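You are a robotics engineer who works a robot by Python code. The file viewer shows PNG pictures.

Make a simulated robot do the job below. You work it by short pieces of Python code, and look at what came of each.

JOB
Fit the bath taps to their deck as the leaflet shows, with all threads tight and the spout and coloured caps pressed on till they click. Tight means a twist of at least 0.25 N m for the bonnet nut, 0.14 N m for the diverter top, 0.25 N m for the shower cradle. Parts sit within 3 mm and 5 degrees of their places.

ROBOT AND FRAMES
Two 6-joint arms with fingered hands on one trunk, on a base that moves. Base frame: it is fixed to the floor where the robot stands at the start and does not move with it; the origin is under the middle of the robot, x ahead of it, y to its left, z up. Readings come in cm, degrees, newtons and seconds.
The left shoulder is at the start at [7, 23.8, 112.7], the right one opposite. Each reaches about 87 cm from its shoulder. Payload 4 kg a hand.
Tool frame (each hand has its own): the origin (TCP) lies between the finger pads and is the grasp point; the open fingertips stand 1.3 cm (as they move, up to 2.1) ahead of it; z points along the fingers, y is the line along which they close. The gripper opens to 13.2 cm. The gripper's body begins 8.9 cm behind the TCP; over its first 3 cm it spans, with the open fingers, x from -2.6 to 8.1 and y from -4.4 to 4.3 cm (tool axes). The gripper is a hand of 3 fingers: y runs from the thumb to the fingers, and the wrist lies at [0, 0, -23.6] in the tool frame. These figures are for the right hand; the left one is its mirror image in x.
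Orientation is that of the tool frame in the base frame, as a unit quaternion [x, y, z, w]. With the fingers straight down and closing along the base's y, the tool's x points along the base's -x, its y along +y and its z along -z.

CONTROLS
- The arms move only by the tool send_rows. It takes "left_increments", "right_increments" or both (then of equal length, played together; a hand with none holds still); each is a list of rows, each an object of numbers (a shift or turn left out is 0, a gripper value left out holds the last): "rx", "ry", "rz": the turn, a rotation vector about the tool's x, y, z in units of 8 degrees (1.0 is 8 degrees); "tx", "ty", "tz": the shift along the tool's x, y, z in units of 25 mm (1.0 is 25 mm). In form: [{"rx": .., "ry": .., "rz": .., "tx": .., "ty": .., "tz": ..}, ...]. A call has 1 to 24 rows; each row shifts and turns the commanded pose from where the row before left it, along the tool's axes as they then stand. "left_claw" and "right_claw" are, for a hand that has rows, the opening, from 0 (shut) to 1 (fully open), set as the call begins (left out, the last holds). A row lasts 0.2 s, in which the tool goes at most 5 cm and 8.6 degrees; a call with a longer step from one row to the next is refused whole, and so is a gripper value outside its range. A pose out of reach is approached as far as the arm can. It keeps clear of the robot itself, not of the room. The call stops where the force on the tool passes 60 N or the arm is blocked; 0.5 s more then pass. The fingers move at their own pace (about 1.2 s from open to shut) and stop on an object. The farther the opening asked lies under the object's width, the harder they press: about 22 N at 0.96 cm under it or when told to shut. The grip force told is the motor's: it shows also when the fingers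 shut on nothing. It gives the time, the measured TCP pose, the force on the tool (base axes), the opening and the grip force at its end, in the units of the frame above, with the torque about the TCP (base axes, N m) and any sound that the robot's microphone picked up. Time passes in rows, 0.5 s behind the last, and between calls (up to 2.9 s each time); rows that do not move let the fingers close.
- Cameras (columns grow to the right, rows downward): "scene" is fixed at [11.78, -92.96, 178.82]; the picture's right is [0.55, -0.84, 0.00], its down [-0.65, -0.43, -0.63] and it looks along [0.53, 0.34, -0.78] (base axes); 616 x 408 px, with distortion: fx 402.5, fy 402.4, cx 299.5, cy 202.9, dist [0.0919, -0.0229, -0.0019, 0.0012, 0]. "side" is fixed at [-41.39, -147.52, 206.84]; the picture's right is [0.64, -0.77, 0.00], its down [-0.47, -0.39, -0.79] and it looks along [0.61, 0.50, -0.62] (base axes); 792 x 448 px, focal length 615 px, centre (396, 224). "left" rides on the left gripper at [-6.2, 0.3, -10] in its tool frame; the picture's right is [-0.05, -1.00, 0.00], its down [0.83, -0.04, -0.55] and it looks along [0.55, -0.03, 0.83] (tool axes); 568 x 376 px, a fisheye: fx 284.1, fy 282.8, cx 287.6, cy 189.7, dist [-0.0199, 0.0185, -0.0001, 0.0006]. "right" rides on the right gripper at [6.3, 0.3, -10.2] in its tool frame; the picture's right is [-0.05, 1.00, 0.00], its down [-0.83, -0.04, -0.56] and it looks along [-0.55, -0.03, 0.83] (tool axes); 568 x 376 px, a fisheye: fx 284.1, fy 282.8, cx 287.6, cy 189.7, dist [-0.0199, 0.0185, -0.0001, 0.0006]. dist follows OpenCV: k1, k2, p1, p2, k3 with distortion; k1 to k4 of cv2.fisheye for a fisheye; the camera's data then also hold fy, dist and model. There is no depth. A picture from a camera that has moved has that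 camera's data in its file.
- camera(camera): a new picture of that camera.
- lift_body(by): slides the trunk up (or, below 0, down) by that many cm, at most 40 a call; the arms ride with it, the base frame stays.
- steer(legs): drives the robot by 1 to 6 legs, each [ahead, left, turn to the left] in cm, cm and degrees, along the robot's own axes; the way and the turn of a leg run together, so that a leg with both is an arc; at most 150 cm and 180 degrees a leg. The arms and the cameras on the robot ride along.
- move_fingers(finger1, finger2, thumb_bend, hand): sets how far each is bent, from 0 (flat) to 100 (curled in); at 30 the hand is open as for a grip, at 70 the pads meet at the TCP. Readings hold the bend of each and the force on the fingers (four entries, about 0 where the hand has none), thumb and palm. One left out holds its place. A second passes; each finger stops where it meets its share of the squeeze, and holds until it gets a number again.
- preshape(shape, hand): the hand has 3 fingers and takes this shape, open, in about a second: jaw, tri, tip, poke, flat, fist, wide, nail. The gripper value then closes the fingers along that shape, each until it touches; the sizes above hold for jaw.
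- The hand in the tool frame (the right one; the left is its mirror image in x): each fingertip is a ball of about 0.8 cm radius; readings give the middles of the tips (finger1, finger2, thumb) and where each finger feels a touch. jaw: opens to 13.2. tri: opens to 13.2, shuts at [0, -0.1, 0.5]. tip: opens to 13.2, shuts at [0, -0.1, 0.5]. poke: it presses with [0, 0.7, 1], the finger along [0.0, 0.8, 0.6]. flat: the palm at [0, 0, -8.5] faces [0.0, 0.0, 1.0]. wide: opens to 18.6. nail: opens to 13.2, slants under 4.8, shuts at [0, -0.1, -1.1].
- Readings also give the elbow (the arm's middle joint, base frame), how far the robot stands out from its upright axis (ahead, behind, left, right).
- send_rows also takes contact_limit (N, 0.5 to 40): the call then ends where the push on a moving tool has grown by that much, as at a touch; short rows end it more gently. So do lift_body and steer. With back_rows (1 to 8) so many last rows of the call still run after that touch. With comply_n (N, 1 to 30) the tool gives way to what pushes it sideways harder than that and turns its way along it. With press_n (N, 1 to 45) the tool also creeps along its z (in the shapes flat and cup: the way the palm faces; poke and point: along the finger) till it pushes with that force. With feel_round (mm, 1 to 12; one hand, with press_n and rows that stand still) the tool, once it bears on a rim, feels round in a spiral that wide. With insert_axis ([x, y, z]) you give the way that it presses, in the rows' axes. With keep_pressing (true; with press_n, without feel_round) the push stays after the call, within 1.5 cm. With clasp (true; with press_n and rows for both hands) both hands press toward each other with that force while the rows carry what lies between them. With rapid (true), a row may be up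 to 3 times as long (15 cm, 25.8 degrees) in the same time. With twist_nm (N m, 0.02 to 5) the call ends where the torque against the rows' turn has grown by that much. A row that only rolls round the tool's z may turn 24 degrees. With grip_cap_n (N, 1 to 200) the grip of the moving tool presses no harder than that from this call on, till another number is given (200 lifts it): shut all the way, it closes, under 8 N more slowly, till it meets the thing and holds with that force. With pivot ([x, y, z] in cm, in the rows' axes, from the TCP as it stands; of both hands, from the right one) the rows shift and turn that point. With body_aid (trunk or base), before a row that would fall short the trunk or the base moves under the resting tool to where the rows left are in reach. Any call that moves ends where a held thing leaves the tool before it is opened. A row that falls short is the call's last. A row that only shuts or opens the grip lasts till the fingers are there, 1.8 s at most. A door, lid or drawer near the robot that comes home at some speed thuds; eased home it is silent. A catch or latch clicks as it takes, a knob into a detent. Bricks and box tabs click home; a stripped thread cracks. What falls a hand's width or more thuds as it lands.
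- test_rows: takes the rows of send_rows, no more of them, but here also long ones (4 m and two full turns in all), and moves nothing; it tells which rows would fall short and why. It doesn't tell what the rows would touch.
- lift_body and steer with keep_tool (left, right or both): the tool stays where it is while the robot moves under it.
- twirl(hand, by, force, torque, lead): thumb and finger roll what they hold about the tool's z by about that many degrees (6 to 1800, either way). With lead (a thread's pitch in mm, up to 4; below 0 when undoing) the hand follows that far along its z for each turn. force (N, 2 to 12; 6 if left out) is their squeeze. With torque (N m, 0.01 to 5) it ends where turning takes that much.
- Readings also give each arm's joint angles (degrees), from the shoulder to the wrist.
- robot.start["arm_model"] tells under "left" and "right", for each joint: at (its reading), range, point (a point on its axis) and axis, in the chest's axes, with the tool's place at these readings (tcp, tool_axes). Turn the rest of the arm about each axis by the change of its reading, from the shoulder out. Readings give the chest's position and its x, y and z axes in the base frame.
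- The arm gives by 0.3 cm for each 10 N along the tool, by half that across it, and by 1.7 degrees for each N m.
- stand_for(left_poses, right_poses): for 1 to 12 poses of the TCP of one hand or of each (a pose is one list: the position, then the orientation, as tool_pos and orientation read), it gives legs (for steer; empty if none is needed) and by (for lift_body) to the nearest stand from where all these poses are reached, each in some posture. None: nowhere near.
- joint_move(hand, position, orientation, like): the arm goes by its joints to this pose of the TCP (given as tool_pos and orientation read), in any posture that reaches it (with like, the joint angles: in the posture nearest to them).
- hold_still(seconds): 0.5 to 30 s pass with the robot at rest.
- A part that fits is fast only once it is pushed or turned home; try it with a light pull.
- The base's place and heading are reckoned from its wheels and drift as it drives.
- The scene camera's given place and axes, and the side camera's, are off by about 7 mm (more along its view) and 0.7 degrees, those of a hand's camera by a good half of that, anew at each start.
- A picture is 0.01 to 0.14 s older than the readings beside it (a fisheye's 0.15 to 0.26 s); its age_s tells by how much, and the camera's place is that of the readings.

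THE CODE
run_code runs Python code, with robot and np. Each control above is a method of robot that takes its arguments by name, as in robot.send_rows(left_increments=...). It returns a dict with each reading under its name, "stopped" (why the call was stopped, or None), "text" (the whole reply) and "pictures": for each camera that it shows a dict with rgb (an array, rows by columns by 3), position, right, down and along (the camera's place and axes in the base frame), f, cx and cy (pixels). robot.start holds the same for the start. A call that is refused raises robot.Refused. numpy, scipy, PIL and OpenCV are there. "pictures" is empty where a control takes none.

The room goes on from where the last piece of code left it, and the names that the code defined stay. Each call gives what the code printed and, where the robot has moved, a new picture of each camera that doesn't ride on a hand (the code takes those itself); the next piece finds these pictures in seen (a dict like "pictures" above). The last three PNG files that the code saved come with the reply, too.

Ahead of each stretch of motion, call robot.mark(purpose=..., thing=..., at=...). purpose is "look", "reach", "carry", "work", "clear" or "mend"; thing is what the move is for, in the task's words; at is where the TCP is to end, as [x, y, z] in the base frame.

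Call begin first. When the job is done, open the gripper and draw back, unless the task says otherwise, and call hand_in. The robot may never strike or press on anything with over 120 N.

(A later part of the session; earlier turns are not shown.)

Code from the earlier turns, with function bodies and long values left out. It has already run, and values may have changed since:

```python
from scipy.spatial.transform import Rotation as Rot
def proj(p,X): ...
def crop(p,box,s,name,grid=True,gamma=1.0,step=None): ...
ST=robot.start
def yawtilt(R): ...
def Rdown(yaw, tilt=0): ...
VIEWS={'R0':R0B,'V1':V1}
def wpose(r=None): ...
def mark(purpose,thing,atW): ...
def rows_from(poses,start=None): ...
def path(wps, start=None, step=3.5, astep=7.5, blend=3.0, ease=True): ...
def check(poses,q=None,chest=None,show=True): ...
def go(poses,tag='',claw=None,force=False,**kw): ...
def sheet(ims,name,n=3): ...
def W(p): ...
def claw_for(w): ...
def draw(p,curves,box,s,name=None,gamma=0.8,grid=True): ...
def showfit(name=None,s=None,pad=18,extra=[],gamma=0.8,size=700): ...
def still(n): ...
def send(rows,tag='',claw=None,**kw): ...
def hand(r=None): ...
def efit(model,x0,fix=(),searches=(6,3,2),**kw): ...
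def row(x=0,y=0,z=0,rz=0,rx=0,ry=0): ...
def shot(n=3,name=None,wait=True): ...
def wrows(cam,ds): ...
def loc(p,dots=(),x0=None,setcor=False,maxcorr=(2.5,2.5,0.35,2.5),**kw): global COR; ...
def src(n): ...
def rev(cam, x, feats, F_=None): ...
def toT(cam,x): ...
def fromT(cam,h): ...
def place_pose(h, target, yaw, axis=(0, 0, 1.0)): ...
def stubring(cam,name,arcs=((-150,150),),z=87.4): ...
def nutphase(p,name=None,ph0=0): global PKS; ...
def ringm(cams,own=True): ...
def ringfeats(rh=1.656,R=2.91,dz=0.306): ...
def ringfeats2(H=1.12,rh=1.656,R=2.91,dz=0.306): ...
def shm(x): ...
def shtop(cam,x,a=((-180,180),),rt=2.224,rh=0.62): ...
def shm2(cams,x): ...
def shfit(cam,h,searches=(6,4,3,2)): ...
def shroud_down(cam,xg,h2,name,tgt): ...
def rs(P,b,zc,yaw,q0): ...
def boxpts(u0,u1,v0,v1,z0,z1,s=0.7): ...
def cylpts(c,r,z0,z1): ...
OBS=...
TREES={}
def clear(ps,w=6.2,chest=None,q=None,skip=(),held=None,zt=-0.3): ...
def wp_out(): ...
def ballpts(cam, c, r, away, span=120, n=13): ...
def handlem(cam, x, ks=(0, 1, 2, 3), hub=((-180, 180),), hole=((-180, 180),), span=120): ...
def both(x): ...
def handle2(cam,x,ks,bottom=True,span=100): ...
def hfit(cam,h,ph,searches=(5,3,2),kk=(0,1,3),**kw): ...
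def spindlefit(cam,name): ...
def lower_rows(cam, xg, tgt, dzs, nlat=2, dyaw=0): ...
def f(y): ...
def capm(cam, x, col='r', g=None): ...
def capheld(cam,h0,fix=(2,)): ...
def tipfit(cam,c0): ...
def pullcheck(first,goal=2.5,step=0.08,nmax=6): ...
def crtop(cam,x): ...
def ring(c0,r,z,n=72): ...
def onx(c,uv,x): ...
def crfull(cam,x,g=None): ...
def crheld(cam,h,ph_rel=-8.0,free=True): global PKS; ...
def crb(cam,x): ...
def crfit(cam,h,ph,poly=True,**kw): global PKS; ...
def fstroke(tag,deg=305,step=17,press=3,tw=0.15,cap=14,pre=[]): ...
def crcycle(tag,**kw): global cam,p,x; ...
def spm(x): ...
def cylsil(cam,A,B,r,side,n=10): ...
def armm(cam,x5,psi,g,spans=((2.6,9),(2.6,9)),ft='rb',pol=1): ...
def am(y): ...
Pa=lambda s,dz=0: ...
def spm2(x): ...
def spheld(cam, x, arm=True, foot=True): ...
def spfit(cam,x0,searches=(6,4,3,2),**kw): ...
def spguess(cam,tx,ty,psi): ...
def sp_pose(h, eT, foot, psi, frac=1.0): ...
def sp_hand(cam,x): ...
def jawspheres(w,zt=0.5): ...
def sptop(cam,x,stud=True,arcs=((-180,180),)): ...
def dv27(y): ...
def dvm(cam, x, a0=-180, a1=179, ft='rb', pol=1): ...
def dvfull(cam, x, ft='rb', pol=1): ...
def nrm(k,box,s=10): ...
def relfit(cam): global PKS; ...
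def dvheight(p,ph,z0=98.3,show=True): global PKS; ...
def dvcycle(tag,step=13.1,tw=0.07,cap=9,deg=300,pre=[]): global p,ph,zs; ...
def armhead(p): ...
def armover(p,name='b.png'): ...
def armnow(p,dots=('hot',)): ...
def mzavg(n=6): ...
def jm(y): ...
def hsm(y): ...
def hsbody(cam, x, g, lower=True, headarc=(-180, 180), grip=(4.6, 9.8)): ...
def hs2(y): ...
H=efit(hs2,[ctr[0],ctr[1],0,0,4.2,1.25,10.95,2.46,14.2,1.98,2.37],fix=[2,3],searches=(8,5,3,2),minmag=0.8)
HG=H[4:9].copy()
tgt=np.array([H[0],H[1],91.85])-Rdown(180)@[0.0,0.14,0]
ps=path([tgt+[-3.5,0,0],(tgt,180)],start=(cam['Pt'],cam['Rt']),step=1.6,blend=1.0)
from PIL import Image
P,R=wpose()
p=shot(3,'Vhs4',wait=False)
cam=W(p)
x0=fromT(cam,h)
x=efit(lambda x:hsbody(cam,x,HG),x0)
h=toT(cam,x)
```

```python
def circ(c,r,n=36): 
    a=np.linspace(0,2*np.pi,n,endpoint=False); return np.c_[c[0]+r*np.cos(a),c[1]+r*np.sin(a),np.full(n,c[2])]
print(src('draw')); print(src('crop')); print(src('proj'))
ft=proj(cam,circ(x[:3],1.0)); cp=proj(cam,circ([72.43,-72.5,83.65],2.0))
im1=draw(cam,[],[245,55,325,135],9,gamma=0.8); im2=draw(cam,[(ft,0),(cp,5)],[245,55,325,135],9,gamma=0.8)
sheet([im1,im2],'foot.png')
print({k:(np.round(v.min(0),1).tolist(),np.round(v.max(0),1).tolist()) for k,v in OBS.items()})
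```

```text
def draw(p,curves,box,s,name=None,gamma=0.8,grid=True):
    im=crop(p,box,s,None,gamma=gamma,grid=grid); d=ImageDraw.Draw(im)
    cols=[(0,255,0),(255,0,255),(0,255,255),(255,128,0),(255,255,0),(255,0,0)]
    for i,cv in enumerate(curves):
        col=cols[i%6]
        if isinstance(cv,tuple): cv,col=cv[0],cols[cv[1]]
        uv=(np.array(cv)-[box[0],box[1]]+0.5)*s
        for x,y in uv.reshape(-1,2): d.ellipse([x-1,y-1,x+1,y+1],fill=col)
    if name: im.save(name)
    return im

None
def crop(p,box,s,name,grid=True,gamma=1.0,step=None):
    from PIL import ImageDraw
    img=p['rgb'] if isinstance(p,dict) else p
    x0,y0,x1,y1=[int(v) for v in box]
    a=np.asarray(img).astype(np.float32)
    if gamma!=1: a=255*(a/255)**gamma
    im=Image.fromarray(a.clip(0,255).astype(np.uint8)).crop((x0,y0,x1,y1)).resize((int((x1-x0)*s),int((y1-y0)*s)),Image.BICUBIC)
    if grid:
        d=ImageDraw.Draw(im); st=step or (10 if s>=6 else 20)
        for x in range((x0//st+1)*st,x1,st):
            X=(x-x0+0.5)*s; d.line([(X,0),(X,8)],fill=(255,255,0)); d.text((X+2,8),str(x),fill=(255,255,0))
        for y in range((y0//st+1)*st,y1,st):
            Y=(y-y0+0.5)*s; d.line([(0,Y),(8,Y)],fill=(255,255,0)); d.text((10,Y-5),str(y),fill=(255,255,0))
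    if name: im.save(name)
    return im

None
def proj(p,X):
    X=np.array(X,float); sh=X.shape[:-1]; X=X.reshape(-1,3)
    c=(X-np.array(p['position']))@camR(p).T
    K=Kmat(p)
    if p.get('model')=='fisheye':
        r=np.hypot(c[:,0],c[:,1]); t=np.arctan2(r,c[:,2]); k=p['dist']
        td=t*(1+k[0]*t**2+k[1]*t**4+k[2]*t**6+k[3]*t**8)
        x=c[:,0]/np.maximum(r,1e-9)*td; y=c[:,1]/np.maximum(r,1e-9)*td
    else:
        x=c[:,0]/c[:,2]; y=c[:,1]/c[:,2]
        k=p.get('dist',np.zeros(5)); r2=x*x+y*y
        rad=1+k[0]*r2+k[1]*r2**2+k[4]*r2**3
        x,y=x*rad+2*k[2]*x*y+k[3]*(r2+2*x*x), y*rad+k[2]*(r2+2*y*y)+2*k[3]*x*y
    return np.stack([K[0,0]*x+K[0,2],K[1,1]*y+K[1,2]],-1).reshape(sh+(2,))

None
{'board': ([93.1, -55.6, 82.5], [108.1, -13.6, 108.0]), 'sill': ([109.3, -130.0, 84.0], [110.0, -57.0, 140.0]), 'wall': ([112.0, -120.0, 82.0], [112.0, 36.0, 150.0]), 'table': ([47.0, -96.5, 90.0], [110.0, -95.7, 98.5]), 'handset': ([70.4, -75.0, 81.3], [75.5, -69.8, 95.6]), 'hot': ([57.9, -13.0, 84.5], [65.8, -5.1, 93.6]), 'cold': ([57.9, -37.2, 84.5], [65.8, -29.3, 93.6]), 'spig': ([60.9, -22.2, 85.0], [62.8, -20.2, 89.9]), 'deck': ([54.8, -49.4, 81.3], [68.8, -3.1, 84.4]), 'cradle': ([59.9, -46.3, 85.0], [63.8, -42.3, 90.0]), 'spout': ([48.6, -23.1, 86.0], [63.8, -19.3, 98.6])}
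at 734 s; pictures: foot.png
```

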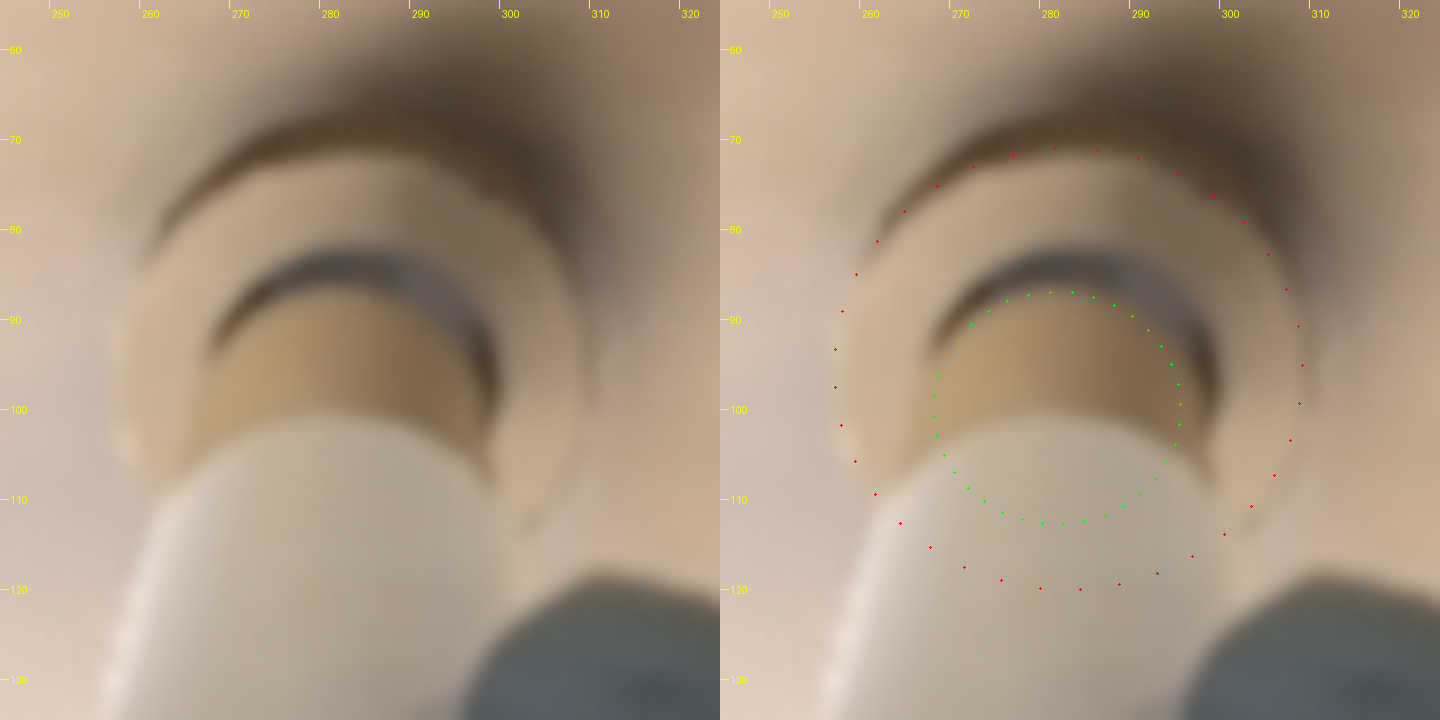

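```python
held=np.array([[h[0][0],h[0][1],z,1.25] for z in np.arange(1.0,9.6,0.8)])
OBS['peg']=np.array([[71.7+0.8*np.cos(a),-61.3+0.8*np.sin(a),z] for a in np.linspace(0,6.28,12) for z in (82,83,83.7)])
Pc,Rc=place_pose(h,[61.85,-44.33,91.3],180); print(Pc,yawtilt(Rc))
P,R=wpose()
wps=[[72.2,-71.6,96.2],[69,-62,99.3],(Pc+[0.8,-4.2,0.4],Rc)]
ps=path(wps,step=3.2,blend=2.5)
clear(ps,w=2.5,held=held,skip=('handset',))
for P_,R_ in ps: print(np.round(P_,1),np.round(P_+R_@h[0],1))
ps2=path([Pc,Pc-[0,0,5.5]],start=ps[-1],step=1.5,blend=0.5)
Q=check(ps)[1]
clear(ps2,w=8,skip=('handset',),q=Q[-1])
```

```text
[ 61.8  -44.51 101.84] (np.float64(179.99831000982778), np.float64(0.6299409950893028))
check n 10 err 0.00 qmin [ -44.   21.   94.   21. -105.   -4.] qmax [ 12.  71. 109.  57. -54.  17.] qend [  12.   21.   94.   21. -105.   -4.] elbow zmin 120
{'cradle': (2.7, 9, [0.0, 0.0, 9.0])}
[ 72.1 -71.4  96.2] [ 72.1 -71.3  85.7]
[ 71.2 -68.7  97.1] [ 71.2 -68.6  86.6]
[ 70.3 -66.   98. ] [ 70.3 -65.9  87.5]
[ 69.4 -63.3  98.9] [ 69.4 -63.2  88.3]
[ 68.3 -60.6  99.6] [ 68.3 -60.5  89.1]
[ 67.  -57.9 100.2] [ 67.1 -57.8  89.7]
[ 65.8 -55.3 100.8] [ 65.8 -55.2  90.2]
[ 64.5 -52.7 101.4] [ 64.5 -52.5  90.8]
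[ 63.2 -50.  101.9] [ 63.3 -49.9  91.4]
[ 62.6 -48.7 102.2] [ 62.6 -48.5  91.7]
check n 10 err 0.00 qmin [ -44.   21.   94.   21. -105.   -4.] qmax [ 12.  71. 109.  57. -54.  17.] qend [  12.   21.   94.   21. -105.   -4.] elbow zmin 120
check n 8 err 0.01 qmin [  13.   14.   75.   13. -104.   -9.] qmax [ 19.  20.  92.  20. -94.  -5.] qend [ 18.  14.  75.  13. -94.  -9.] elbow zmin 120
{}
at 734 s; pictures: none, as the robot has not moved
```

```python
t=robot.test_rows(right_increments=rows_from(ps+ps2)); print(t['text'][:700])
if 'short' not in t['text'] or 'no row' in t['text'].lower() or 'all' in t['text'].lower()[:60]:
    pass
```

```text
every row is in reach
right fingertips at the last pose, as now bent (base frame): [[54.6, -51.9, 96.0], [57.0, -52.0, 96.0], [55.4, -55.3, 96.1]]
at 734 s; pictures: scene, side
```

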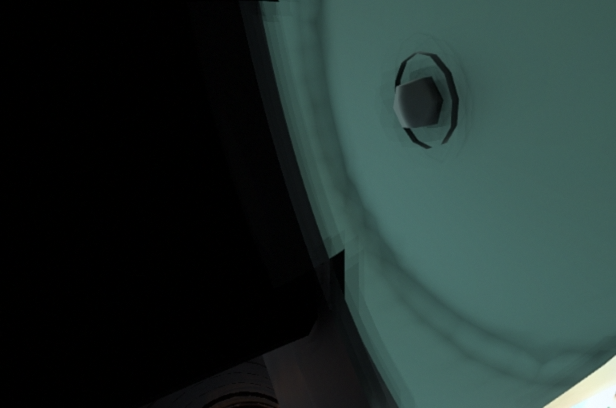

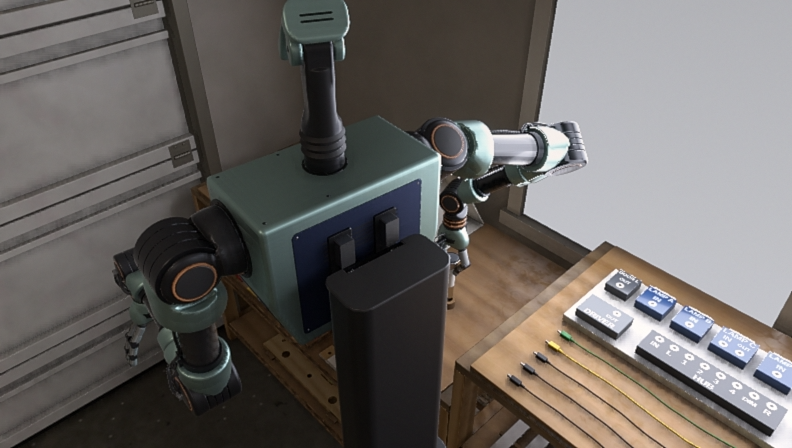

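```python
mark('carry','handset',Pc-[0,0,4])
r=go(ps,'carry'); hand()
p=shot(4,'Vhs5'); cam=W(p)
Image.fromarray(np.clip(p['rgb'],0,255).astype(np.uint8)).resize((1136,752),Image.LANCZOS).save('hs5.png')
x=efit(lambda x:hsbody(cam,x,HG),fromT(cam,h)); h5=toT(cam,x); print(h5)
cr=proj(cam,circ([61.85,-44.33,89.98],1.86)); ci=proj(cam,circ([61.85,-44.33,89.98],1.2)); ft=proj(cam,circ(x[:3],1.0))
box=[250,55,400,150]
sheet([draw(cam,[],box,6,gamma=0.8),draw(cam,[(ft,0),(cr,5),(ci,1)],box,6,gamma=0.8)],'foot.png')
```

```text
carry t736.6 P [ 62.67 -48.7  102.54] yaw 180.0 tilt 0.7 F [-1.12  0.06 -2.9 ] M [ 0.01 -0.02 -0.01] w 1.84 gf 16.6 q [11, 21, 0, 95, 21, -105, -4] base [ 22.5  -92.57  84.72] zc 149.1 STOP: None
    right_touch : [[0.79, 1.14, 0.5], [-0.94, 1.37, 0.47], [-0.03, -1.11, 0.38]]
    right joints allow a turn about the tool's z of : [170.0, -160.0]
    stops so far : 1
   tips [[1.19, 1.61, 0.54], [-1.22, 1.75, 0.5], [0.08, -1.69, 0.47]] bend [65.0, 64.0, 65.0] ff [7.5, 7.2, 0.0, 0.0, 14.0, 0.1]
fit [62.326, -48.568, 92.117, -0.368, 1.5] n 67 / 128 med|r| 0.51
(array([ 0.5 ,  0.1 , 10.41]), array([-0.04,  0.01, -1.  ]))
at 737 s; pictures: scene, side, hs5.png, foot.png
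```

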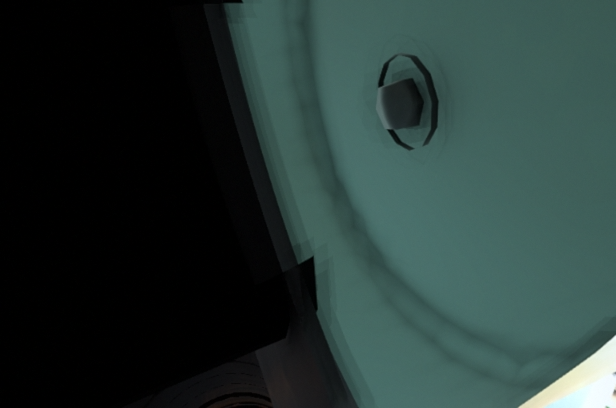

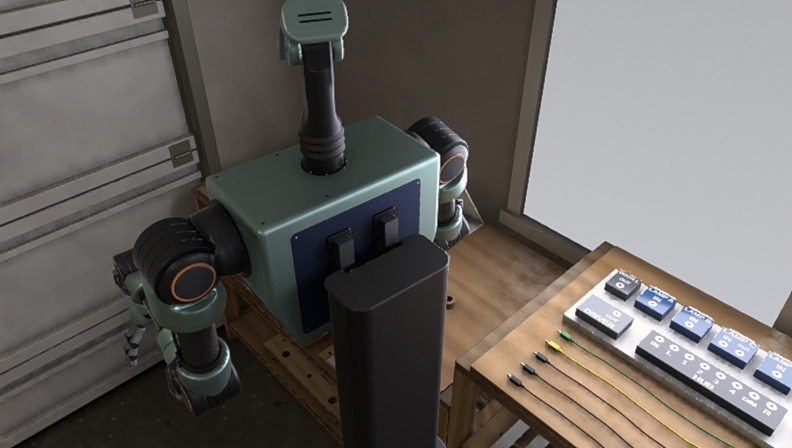

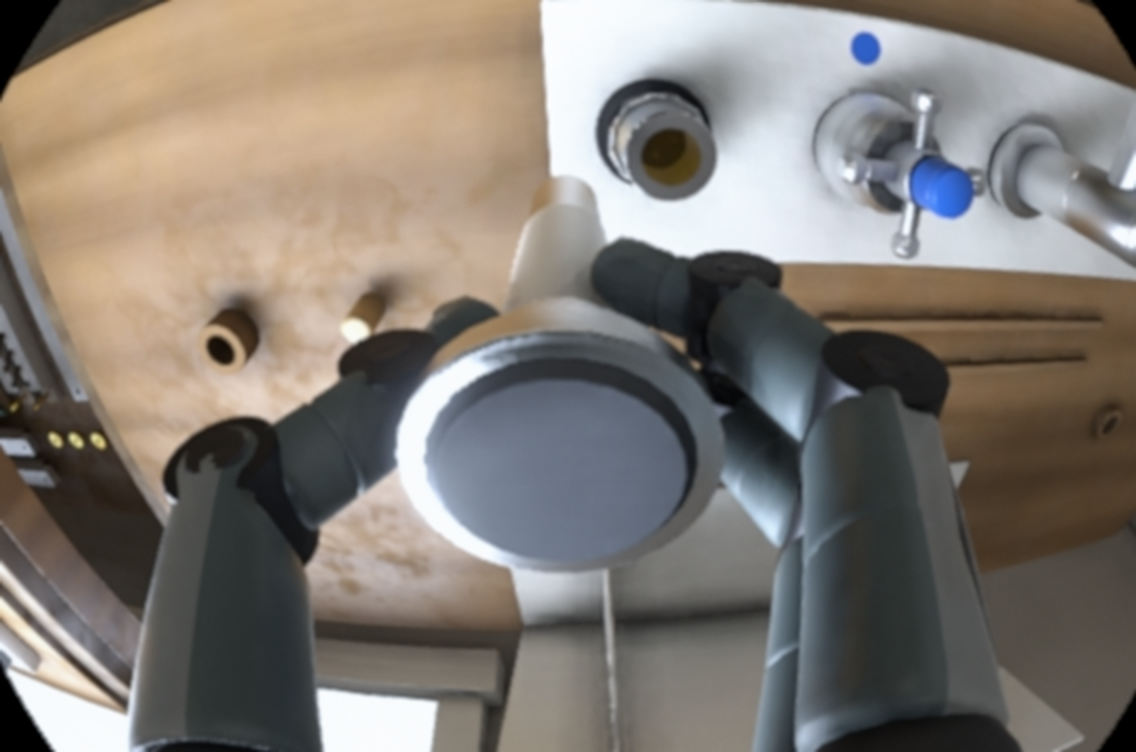

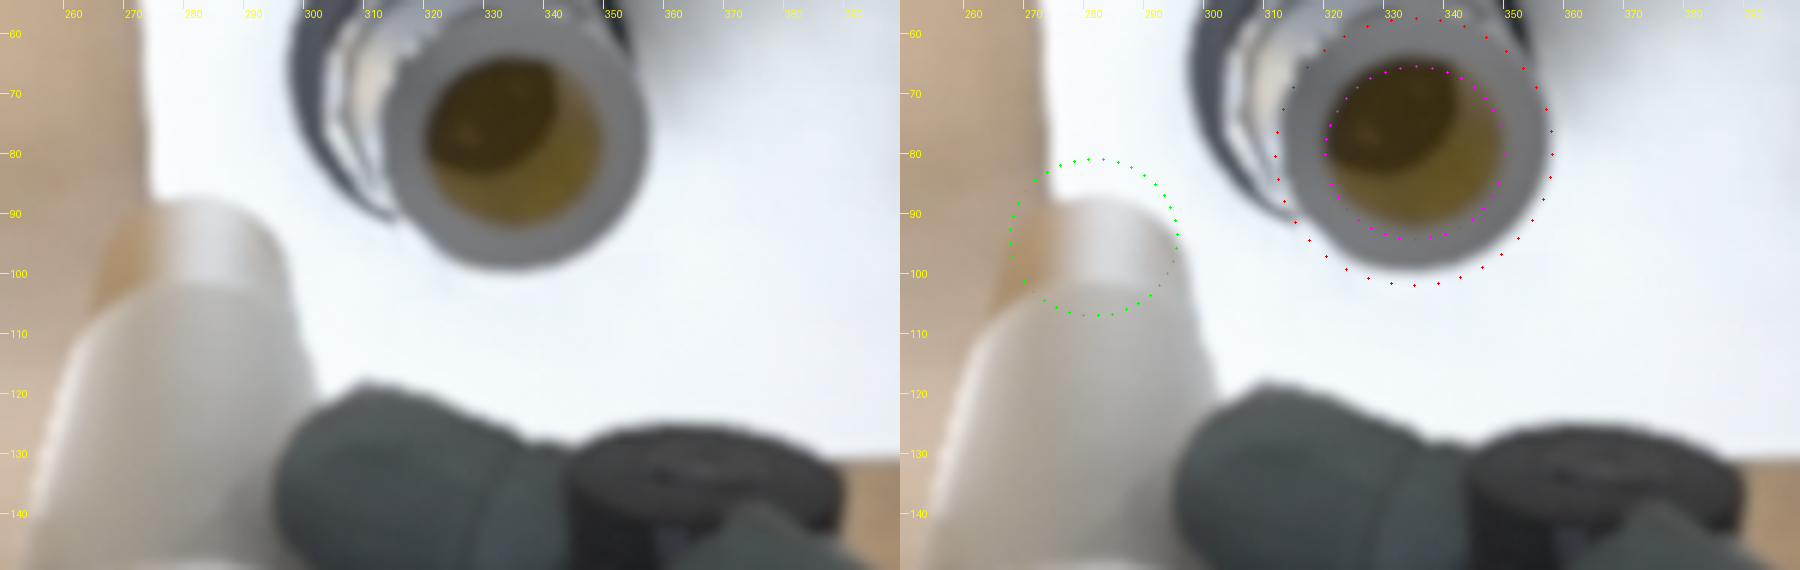

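```python
xc=efit(lambda x:crtop(cam,x),[61.72,-44.33,89.98,0,0,1.8,1.2],fix=[2,3,4],searches=(4,3,2))
im1=showfit()[0]
xc2=efit(lambda x:crtop(cam,x),[xc[0],xc[1],89.98,0,0,1.86,1.2],fix=[3,4,5,6],searches=(3,2))
try:
    c2=loc(p,('cold',)); print('deck corr',c2['Pt']-cam['Pt'])
    xc3=efit(lambda x:crtop(c2,x),[61.85,-44.33,89.98,0,0,1.8,1.2],fix=[2,3,4],searches=(4,3,2))
except Exception as e: print(e)
def hsfull(cam,x):
    return rev(cam,x,[('a',0,x[5],-70,70),('s',0.6,x[5]+(x[6]-x[5])*0.6/4.45,3.2,x[5]+(x[6]-x[5])*3.2/4.45,1),('s',0.6,x[5]+(x[6]-x[5])*0.6/4.45,3.2,x[5]+(x[6]-x[5])*3.2/4.45,-1),
       ('s',4.8,HG[1],9.0,HG[1],1),('s',4.8,HG[1],9.0,HG[1],-1),('a',HG[4],HG[3],-180,180,'b',0)])
xh=efit(lambda x:hsfull(cam,x),np.r_[fromT(cam,h),1.0,1.15],fix=[2],searches=(3,2,1.5)); print(toT(cam,xh))
im2=showfit()[0]
cam4=W(VIEWS['Vhs4'])
xh4=efit(lambda x:hsfull(cam4,x),np.r_[fromT(cam4,h),1.0,1.15],fix=[2],searches=(3,2,1.5)); print(toT(cam4,xh4))
sheet([im1,im2],'fit.png')
```

```text
fit [61.684, -44.341, 89.98, 0.0, 0.0, 1.829, 1.18] n 139 / 144 med|r| 0.11
fit [61.763, -44.278, 89.606, 0.0, 0.0, 1.86, 1.2] n 139 / 144 med|r| 0.12
fit [0.141, 0.021, 0.037, 0.079, 0.0, 0.0] n 177 / 177 med|r| 0.10
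   TCP true [ 62.86 -48.72 102.57] corr [0.14 0.02 0.04 0.08]
deck corr [0.14 0.02 0.04]
fit [61.827, -44.315, 89.98, 0.0, 0.0, 1.833, 1.182] n 139 / 144 med|r| 0.11
fit [62.962, -48.601, 91.993, -0.329, -0.926, 1.158, 1.194] n 115 / 132 med|r| 0.24
(array([-0.14,  0.06, 10.54]), array([ 0.01,  0.01, -1.  ]))
fit [72.524, -72.553, 84.846, -0.546, 0.004, 1.145, 1.24] n 116 / 132 med|r| 0.28
(array([-0.09,  0.1 , 10.54]), array([ 0.  ,  0.01, -1.  ]))
at 737 s; pictures: fit.png
```

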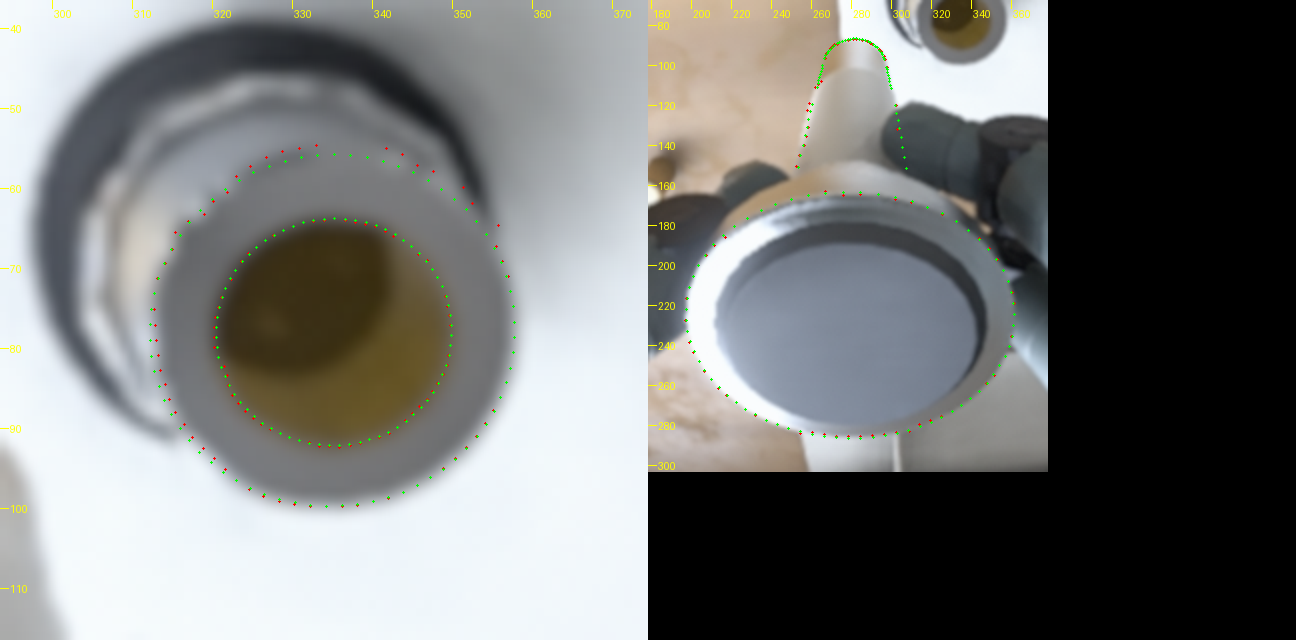

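```python
def floor(cam,x): return rev(cam,x,[('a',0,x[5],110,250)])
for a0,a1 in [(110,250),(-70,70)]:
    try:
        xf=efit(lambda x:rev(cam,x,[('a',0,x[5],a0,a1)]),[xc[0],xc[1],87.0,0,0,1.19],fix=[0,1,3,4,5],searches=(4,3,2))
    except Exception as e: print(e)
    if a0==110: im1=showfit()[0]
im1.save('fl.png')
h=(np.array([-0.11,0.07,10.54]),np.array([0.007,0.009,-1.0])/np.linalg.norm([0.007,0.009,-1.0]))
tgt=np.array([xc[0],xc[1],90.6])
Pc,Rc=place_pose(h,tgt,180); print(Pc,yawtilt(Rc), wpose()[0], cam['Pt'])
ps=path([Pc+[0.1,-1.0,0.75],(Pc,Rc)],start=(cam['Pt'],cam['Rt']),step=1.6,blend=0.8)
for P_,R_ in ps: print(np.round(P_,2),np.round(P_+R_@h[0],2))
```

```text
fit [61.684, -44.341, 86.775, 0.0, 0.0, 1.19] n 28 / 28 med|r| 0.10
fit [61.684, -44.341, 85.698, 0.0, 0.0, 1.19] n 17 / 28 med|r| 0.48
[ 61.65 -44.51 101.14] (np.float64(-179.9981953146861), np.float64(0.6532440913643373)) [ 62.69 -48.71 102.55] [ 62.72 -48.74 102.53]
[ 62.5  -48.01 102.39] [ 62.69 -47.86  91.85]
[ 62.06 -46.54 102.1 ] [ 62.19 -46.39  91.56]
[ 61.71 -45.13 101.6 ] [ 61.78 -44.97  91.06]
[ 61.65 -44.51 101.14] [ 61.68 -44.34  90.6 ]
at 737 s; pictures: fl.png
```

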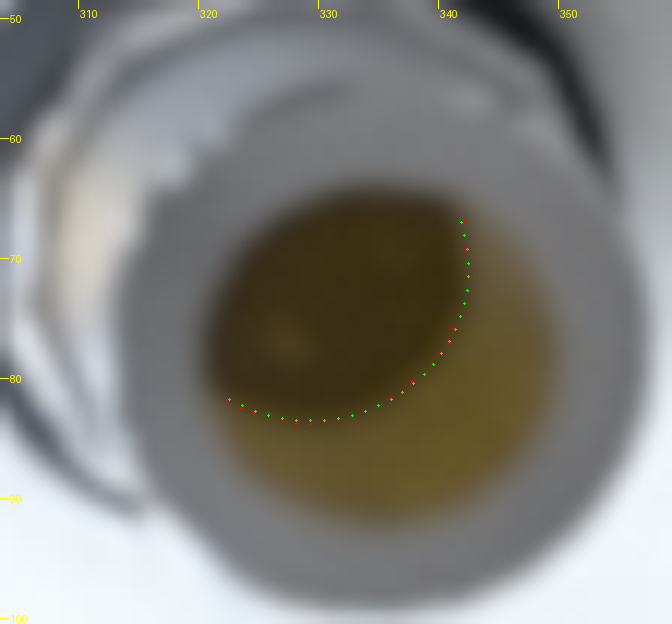

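```python
r=send(rows_from(ps,(cam['Pt'],cam['Rt'])),'over')
p=shot(4,'Vhs6'); cam=W(p)
x=fromT(cam,h); print(x)
cr=proj(cam,circ(xc[:3],1.83)); ci=proj(cam,circ(xc[:3],1.19)); ft=proj(cam,circ(x[:3],1.15))
box=[245,60,320,130]
sheet([draw(cam,[],box,10,gamma=0.8),draw(cam,[(ft,0),(cr,5),(ci,1)],box,10,gamma=0.8)],'foot.png')
c2=loc(p,('cold',)); print('deck corr',c2['Pt']-cam['Pt'], 'foot in deck frame',fromT(c2,h),'cradle',xc3[:3])
```

```text
over t738.4 P [ 61.53 -44.36 101.15] yaw 180.0 tilt 0.7 F [ 0.99  0.93 -1.2 ] M [-0.02 -0.02  0.01] w 1.83 gf 15.7 q [18, 16, 0, 84, 16, -102, -7] base [ 22.5  -92.57  84.72] zc 149.1 STOP: None
    right_touch : [[0.75, 1.11, 0.51], [-1.01, 1.28, 0.49], [-0.09, -1.1, 0.37]]
    right joints allow a turn about the tool's z of : [180.0, -160.0]
    stops so far : 1
[ 61.64 -44.18  90.5    0.21  -0.1 ]
fit [0.074, -0.097, -0.017, -0.037, 0.0, 0.0] n 238 / 238 med|r| 0.10
   TCP true [ 61.66 -44.48 101.02] corr [ 0.07 -0.1  -0.02 -0.04]
deck corr [ 0.07 -0.1  -0.02] foot in deck frame [ 61.72 -44.28  90.48   0.21  -0.1 ] cradle [ 61.83 -44.32  89.98]
at 739 s; pictures: scene, side, foot.png
```

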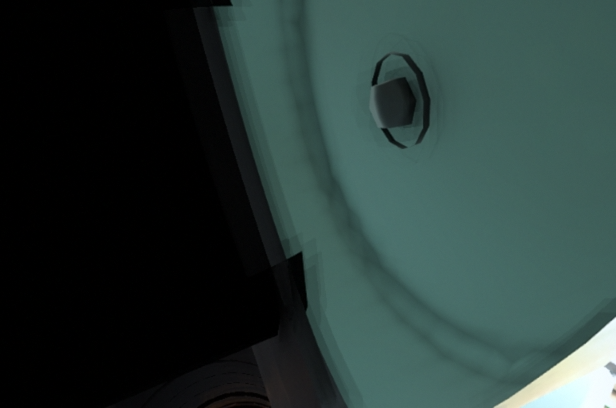

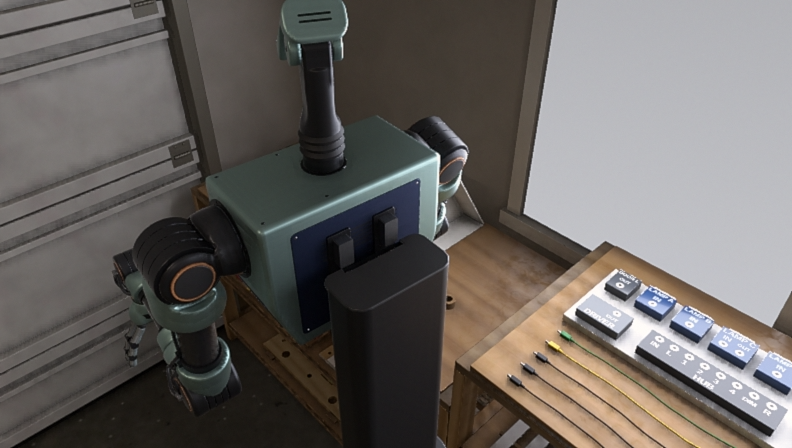

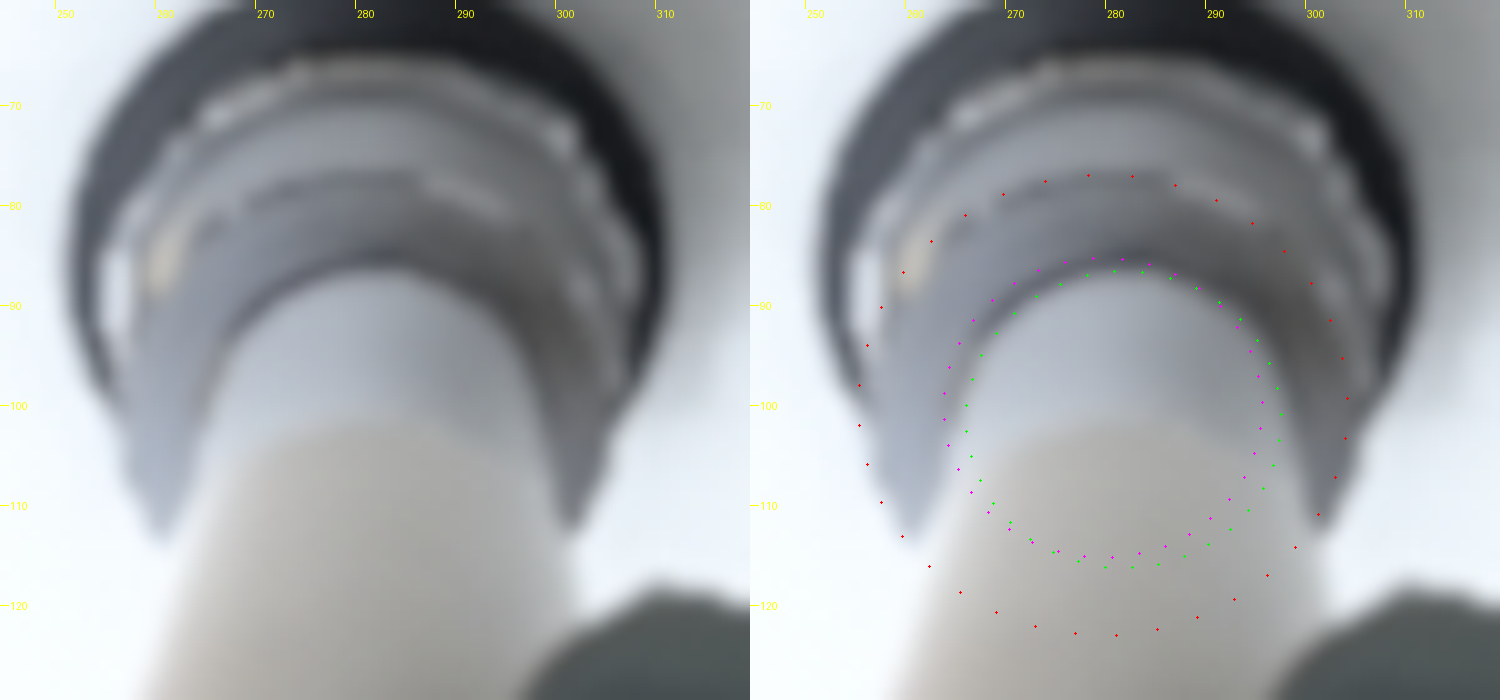

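```python
xg=fromT(c2,h)
rows=lower_rows(c2,xg,[xg[0]+0.07,xg[1]-0.04],[0.15,0.2,0.2,0.25,0.3,0.4,0.5,0.5,0.5,0.4,0.3,0.2,0.2],nlat=1)
r=send(rows,'lower',contact_limit=4); hand()
p=shot(4,'Vhs7'); cam=W(p)
c2=loc(p,('cold',)); print('foot in deck frame',fromT(c2,h))
Image.fromarray(np.clip(p['rgb'],0,255).astype(np.uint8)).resize((1136,752),Image.LANCZOS).save('hs7.png')
box=[240,55,325,135]
draw(cam,[],box,9,'foot.png',gamma=0.8)
print(ST['text'][-500:])
```

```text
lower t741.8 P [ 61.7  -44.52  97.03] yaw 180.0 tilt 0.8 F [-0.32  0.16  0.8 ] M [-0.04  0.03  0.02] w 1.83 gf 16.0 q [18, 15, 0, 77, 15, -95, -9] base [ 22.5  -92.57  84.72] zc 149.1 STOP: None
    right_touch : [[0.82, 1.03, 0.51], [-0.92, 1.36, 0.45], [-0.13, -1.13, 0.42]]
    right joints allow a turn about the tool's z of : [180.0, -160.0]
    stops so far : 1
   tips [[1.19, 1.61, 0.54], [-1.22, 1.75, 0.5], [0.08, -1.69, 0.47]] bend [65.0, 65.0, 64.0] ff [7.8, 8.4, 0.0, 0.0, 15.6, 0.0]
fit [0.154, 0.006, -0.071, 0.043, 0.0, 0.0] n 203 / 203 med|r| 0.11
   TCP true [ 61.86 -44.52  96.95] corr [ 0.15  0.01 -0.07  0.04]
foot in deck frame [ 61.92 -44.32  86.41   0.17  -0.11]
19, 1.61, 0.54], [-1.22, 1.75, 0.5], [0.08, -1.69, 0.47]]
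right_touch: [[0.76, 1.13, 0.53], [-0.86, 1.34, 0.41], [-0.15, -1.13, 0.4]]
right_joint angles: [18.0, 14.9, 0.0, 77.0, 14.6, -94.7, -8.7]
right_elbow: [46.29, -84.34, 120.52]
trunk travel left (down, up): [-93.7, 0.3]
robot x, y, heading: [10.86, -96.72, 78.0]
stands out: [57.4, 26.4, 32.0, 38.6]
chest position: [11.0, -96.41, 149.12]
chest axes: [[0.2104, 0.9776, -0.002], [-0.9776, 0.2104, 0.0003], [0.0007, 0.0019, 1.0]]
stops so far: 1
at 742 s; pictures: scene, side, hs7.png, foot.png
```

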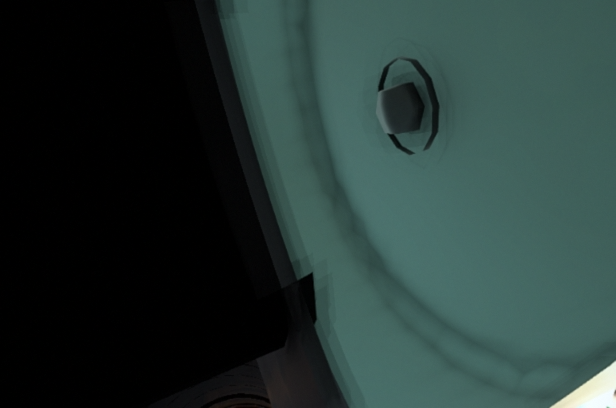

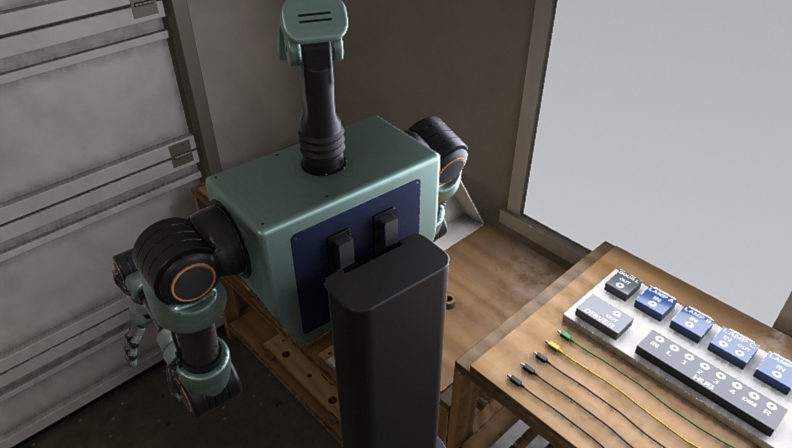

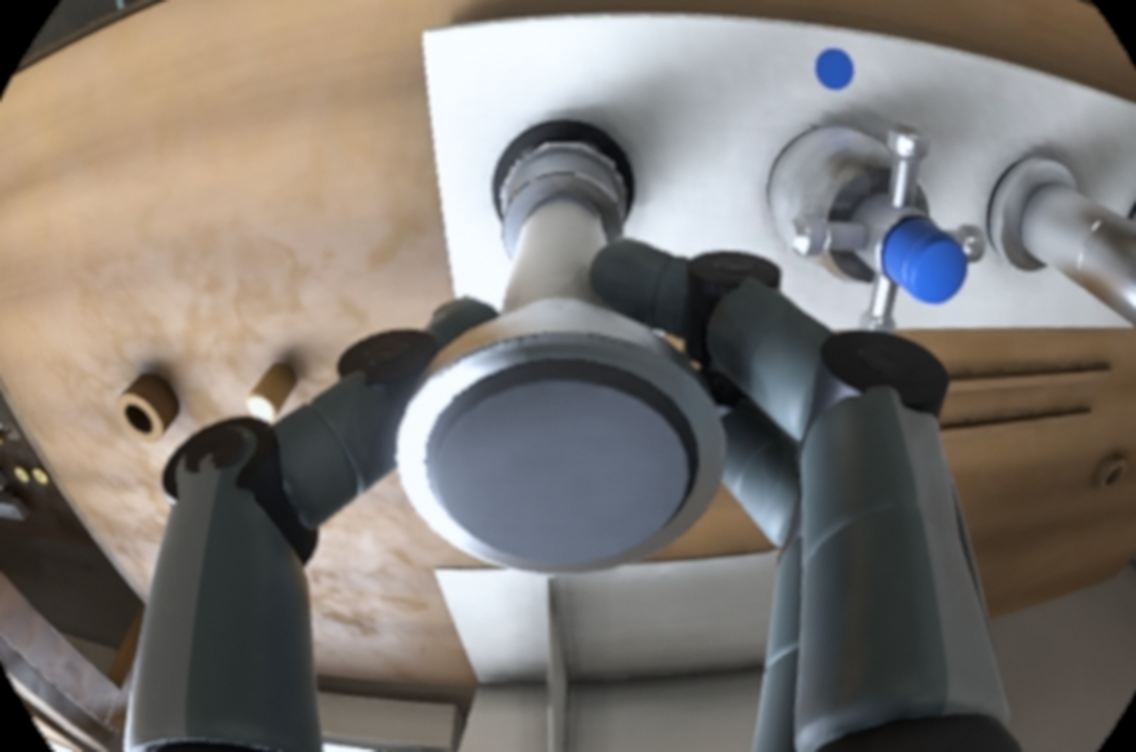

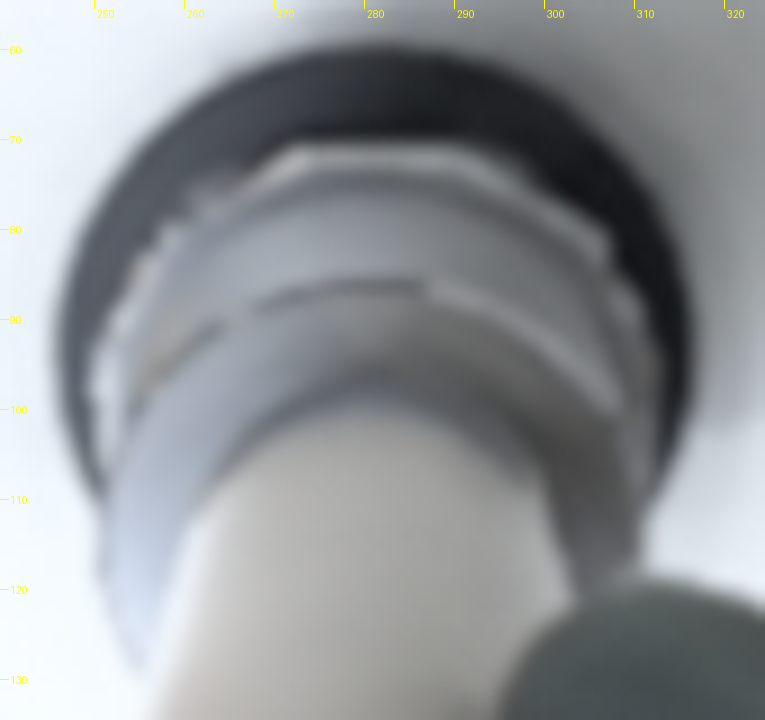

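```python
print({k:v for k,v in ST.items() if 'force' in k and 'right' in k})
P0=wpose()[0]
mark('work','handset',P0-[0,0,0.2])
r=send(wrows(cam,[[0,0,-0.1]]*5)+still(2),'seat',contact_limit=4); hand()
print('sank',P0-wpose()[0])
p=shot(4,'Vhs8',wait=False); cam=W(p)
c2=loc(p,('cold',)); print('foot in deck frame',fromT(c2,h))
sheet([draw(W(VIEWS['Vhs7']),[],box,8,gamma=0.8),draw(cam,[],box,8,gamma=0.8)],'foot.png')
```

```text
{'right_contact_force': [-1.2, -0.7, 1.0], 'right_mean force': [-0.11, -0.7, 0.9], 'right_finger_force': 16.3, 'right_finger forces': [7.8, 8.4, 0.0, 0.0, 15.7, 0.0]}
seat t743.8 P [ 61.67 -44.5   97.01] yaw 179.8 tilt 0.8 F [0.48 0.16 0.8 ] M [-0.02  0.01 -0.02] w 1.91 gf 16.4 q [18, 15, 0, 77, 14, -95, -9] base [ 22.5  -92.57  84.72] zc 149.1 STOP: stopped in row 5 (right hand): the force on the tool changed by as much as was asked; the commanded pose now lies on the row's line, as far along as the tool got
    right_touch : [[0.86, 1.09, 0.44], [-0.87, 1.24, 0.42], [-0.11, -1.08, 0.42]]
    right joints allow a turn about the tool's z of : [180.0, -160.0]
    stops so far : 1
    stopped in row 5 (right hand) : the force on the tool changed by as much as was asked; the commanded pose now lies on the row's line, as far along as the tool got
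   tips [[1.19, 1.61, 0.54], [-1.21, 1.65, 0.44], [0.08, -1.69, 0.47]] bend [65.0, 65.0, 64.0] ff [7.9, 8.7, 0.0, 0.1, 15.9, 0.0]
sank [ 0.02 -0.01  0.01]
fit [0.142, 0.017, -0.078, 0.046, 0.0, 0.0] n 202 / 202 med|r| 0.11
   TCP true [ 61.83 -44.5   96.93] corr [ 0.14  0.02 -0.08  0.05]
foot in deck frame [ 61.88 -44.31  86.39   0.17  -0.1 ]
at 744 s; pictures: scene, side, foot.png
```

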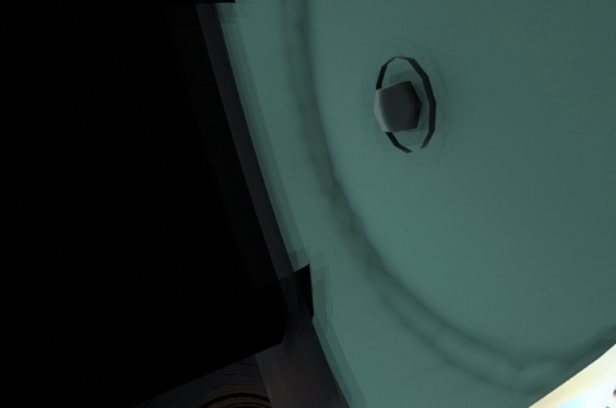

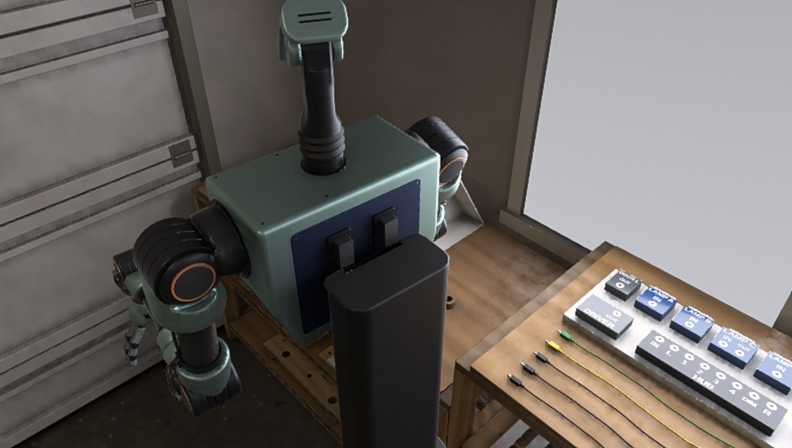

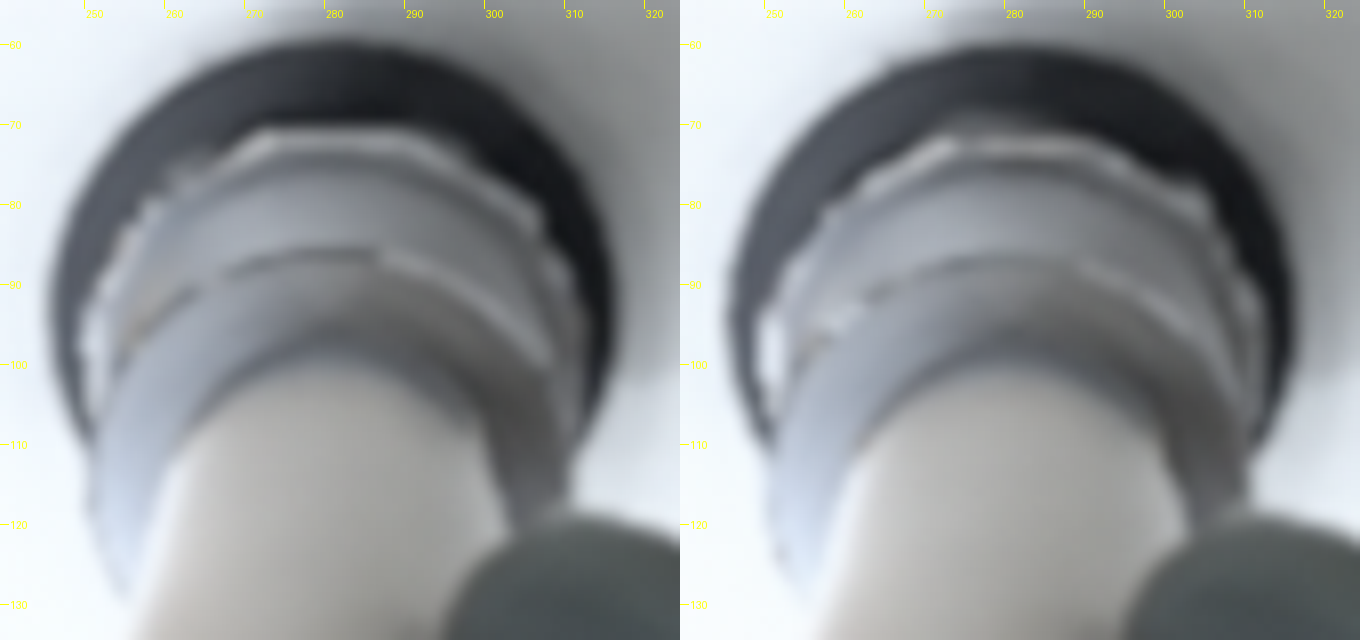

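```python
OBS['handset']=np.concatenate([circ([61.85-0.14,-44.33,86.4+z],r_,20) for z,r_ in [(4,1.22),(6,1.22),(8,1.22),(9,1.22),(10,1.22),(11,1.25),(12,1.62),(13,2.0),(14.18,2.42),(14.5,2.0),(14.5,1.0)]]); TREES.pop('handset',None)
P,R=wpose()
Pe=np.array([49.,-43.,106.])
ps=path([P+[-0.8,0,2.2],P+[-5,0.3,6.2],(Pe,Rdown(180))],step=3.2,blend=2)
clear(ps,w=9)
t=robot.test_rows(right_increments=rows_from(ps)); print(t['text'][:200]); print(claw_for(9))
```

```text
check n 7 err 0.00 qmin [  18.   -3.   79.   -3. -112.   -8.] qmax [ 21.  15.  91.  15. -97.  -5.] qend [  21.   -3.   91.   -3. -112.   -5.] elbow zmin 120
{'handset': (2.1, 1, [-1.0, 5.0, 0.0])}
every row is in reach
right fingertips at the last pose, as now bent (base frame): [[42.0, -48.8, 105.4], [44.4, -49.0, 105.5], [42.8, -52.2, 105.5]]
0.6818181818181819
at 744 s; pictures: scene, side
```

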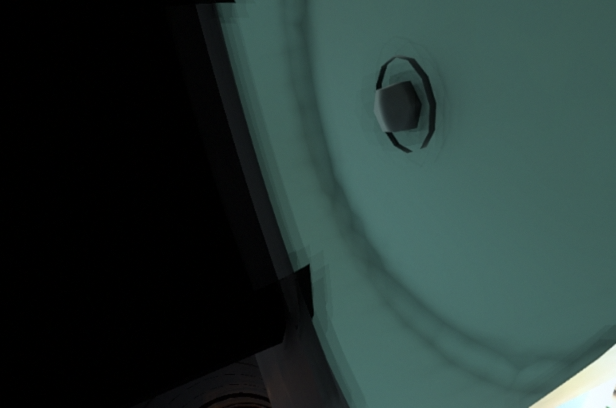

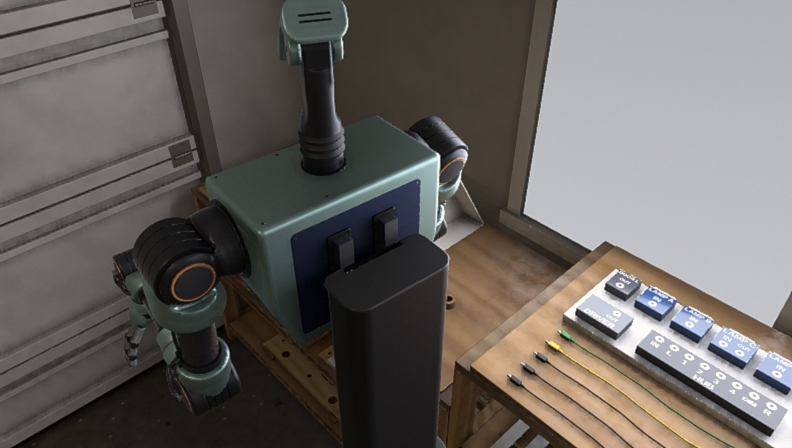

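```python
Re=Rot.from_rotvec([0,np.radians(-22),0]).as_matrix()@Rdown(180)
Pe=np.array([48.,-42.,107.])
ps=path([(P+[-0.8,0,2.2],R),P+[-5,0.3,6.4],(Pe,Re)],step=3.2,blend=2)
clear(ps,w=9.5)
rows=still(4)+rows_from(ps)
t=robot.test_rows(right_increments=rows); print(t['text'][:200])
if t['text'].startswith('every row is in reach'):
    mark('clear','handset',Pe)
    r=send(rows,'clear',claw=claw_for(9.5)); hand()
    p=shot(4,'Vend'); cam=W(p)
    Image.fromarray(np.clip(p['rgb'],0,255).astype(np.uint8)).resize((1420,940),Image.LANCZOS).save('end.png')
```

```text
check n 7 err 0.00 qmin [  18.  -19.   79.  -41. -108.  -11.] qmax [ 21.  15.  90.  15. -97.  -7.] qend [  21.  -19.   86.  -41. -105.  -11.] elbow zmin 120
{'handset': (2.3, 1, [-1.0, 6.0, 0.0])}
right hand would fall short: row 10, 11 (row 10: the arm would meet the robot's body; short by 2.4 cm and 4.0 degrees; no clear posture reaches the last pose from here; it does with the base 0.0 cm ah
at 744 s; pictures: scene, side
```

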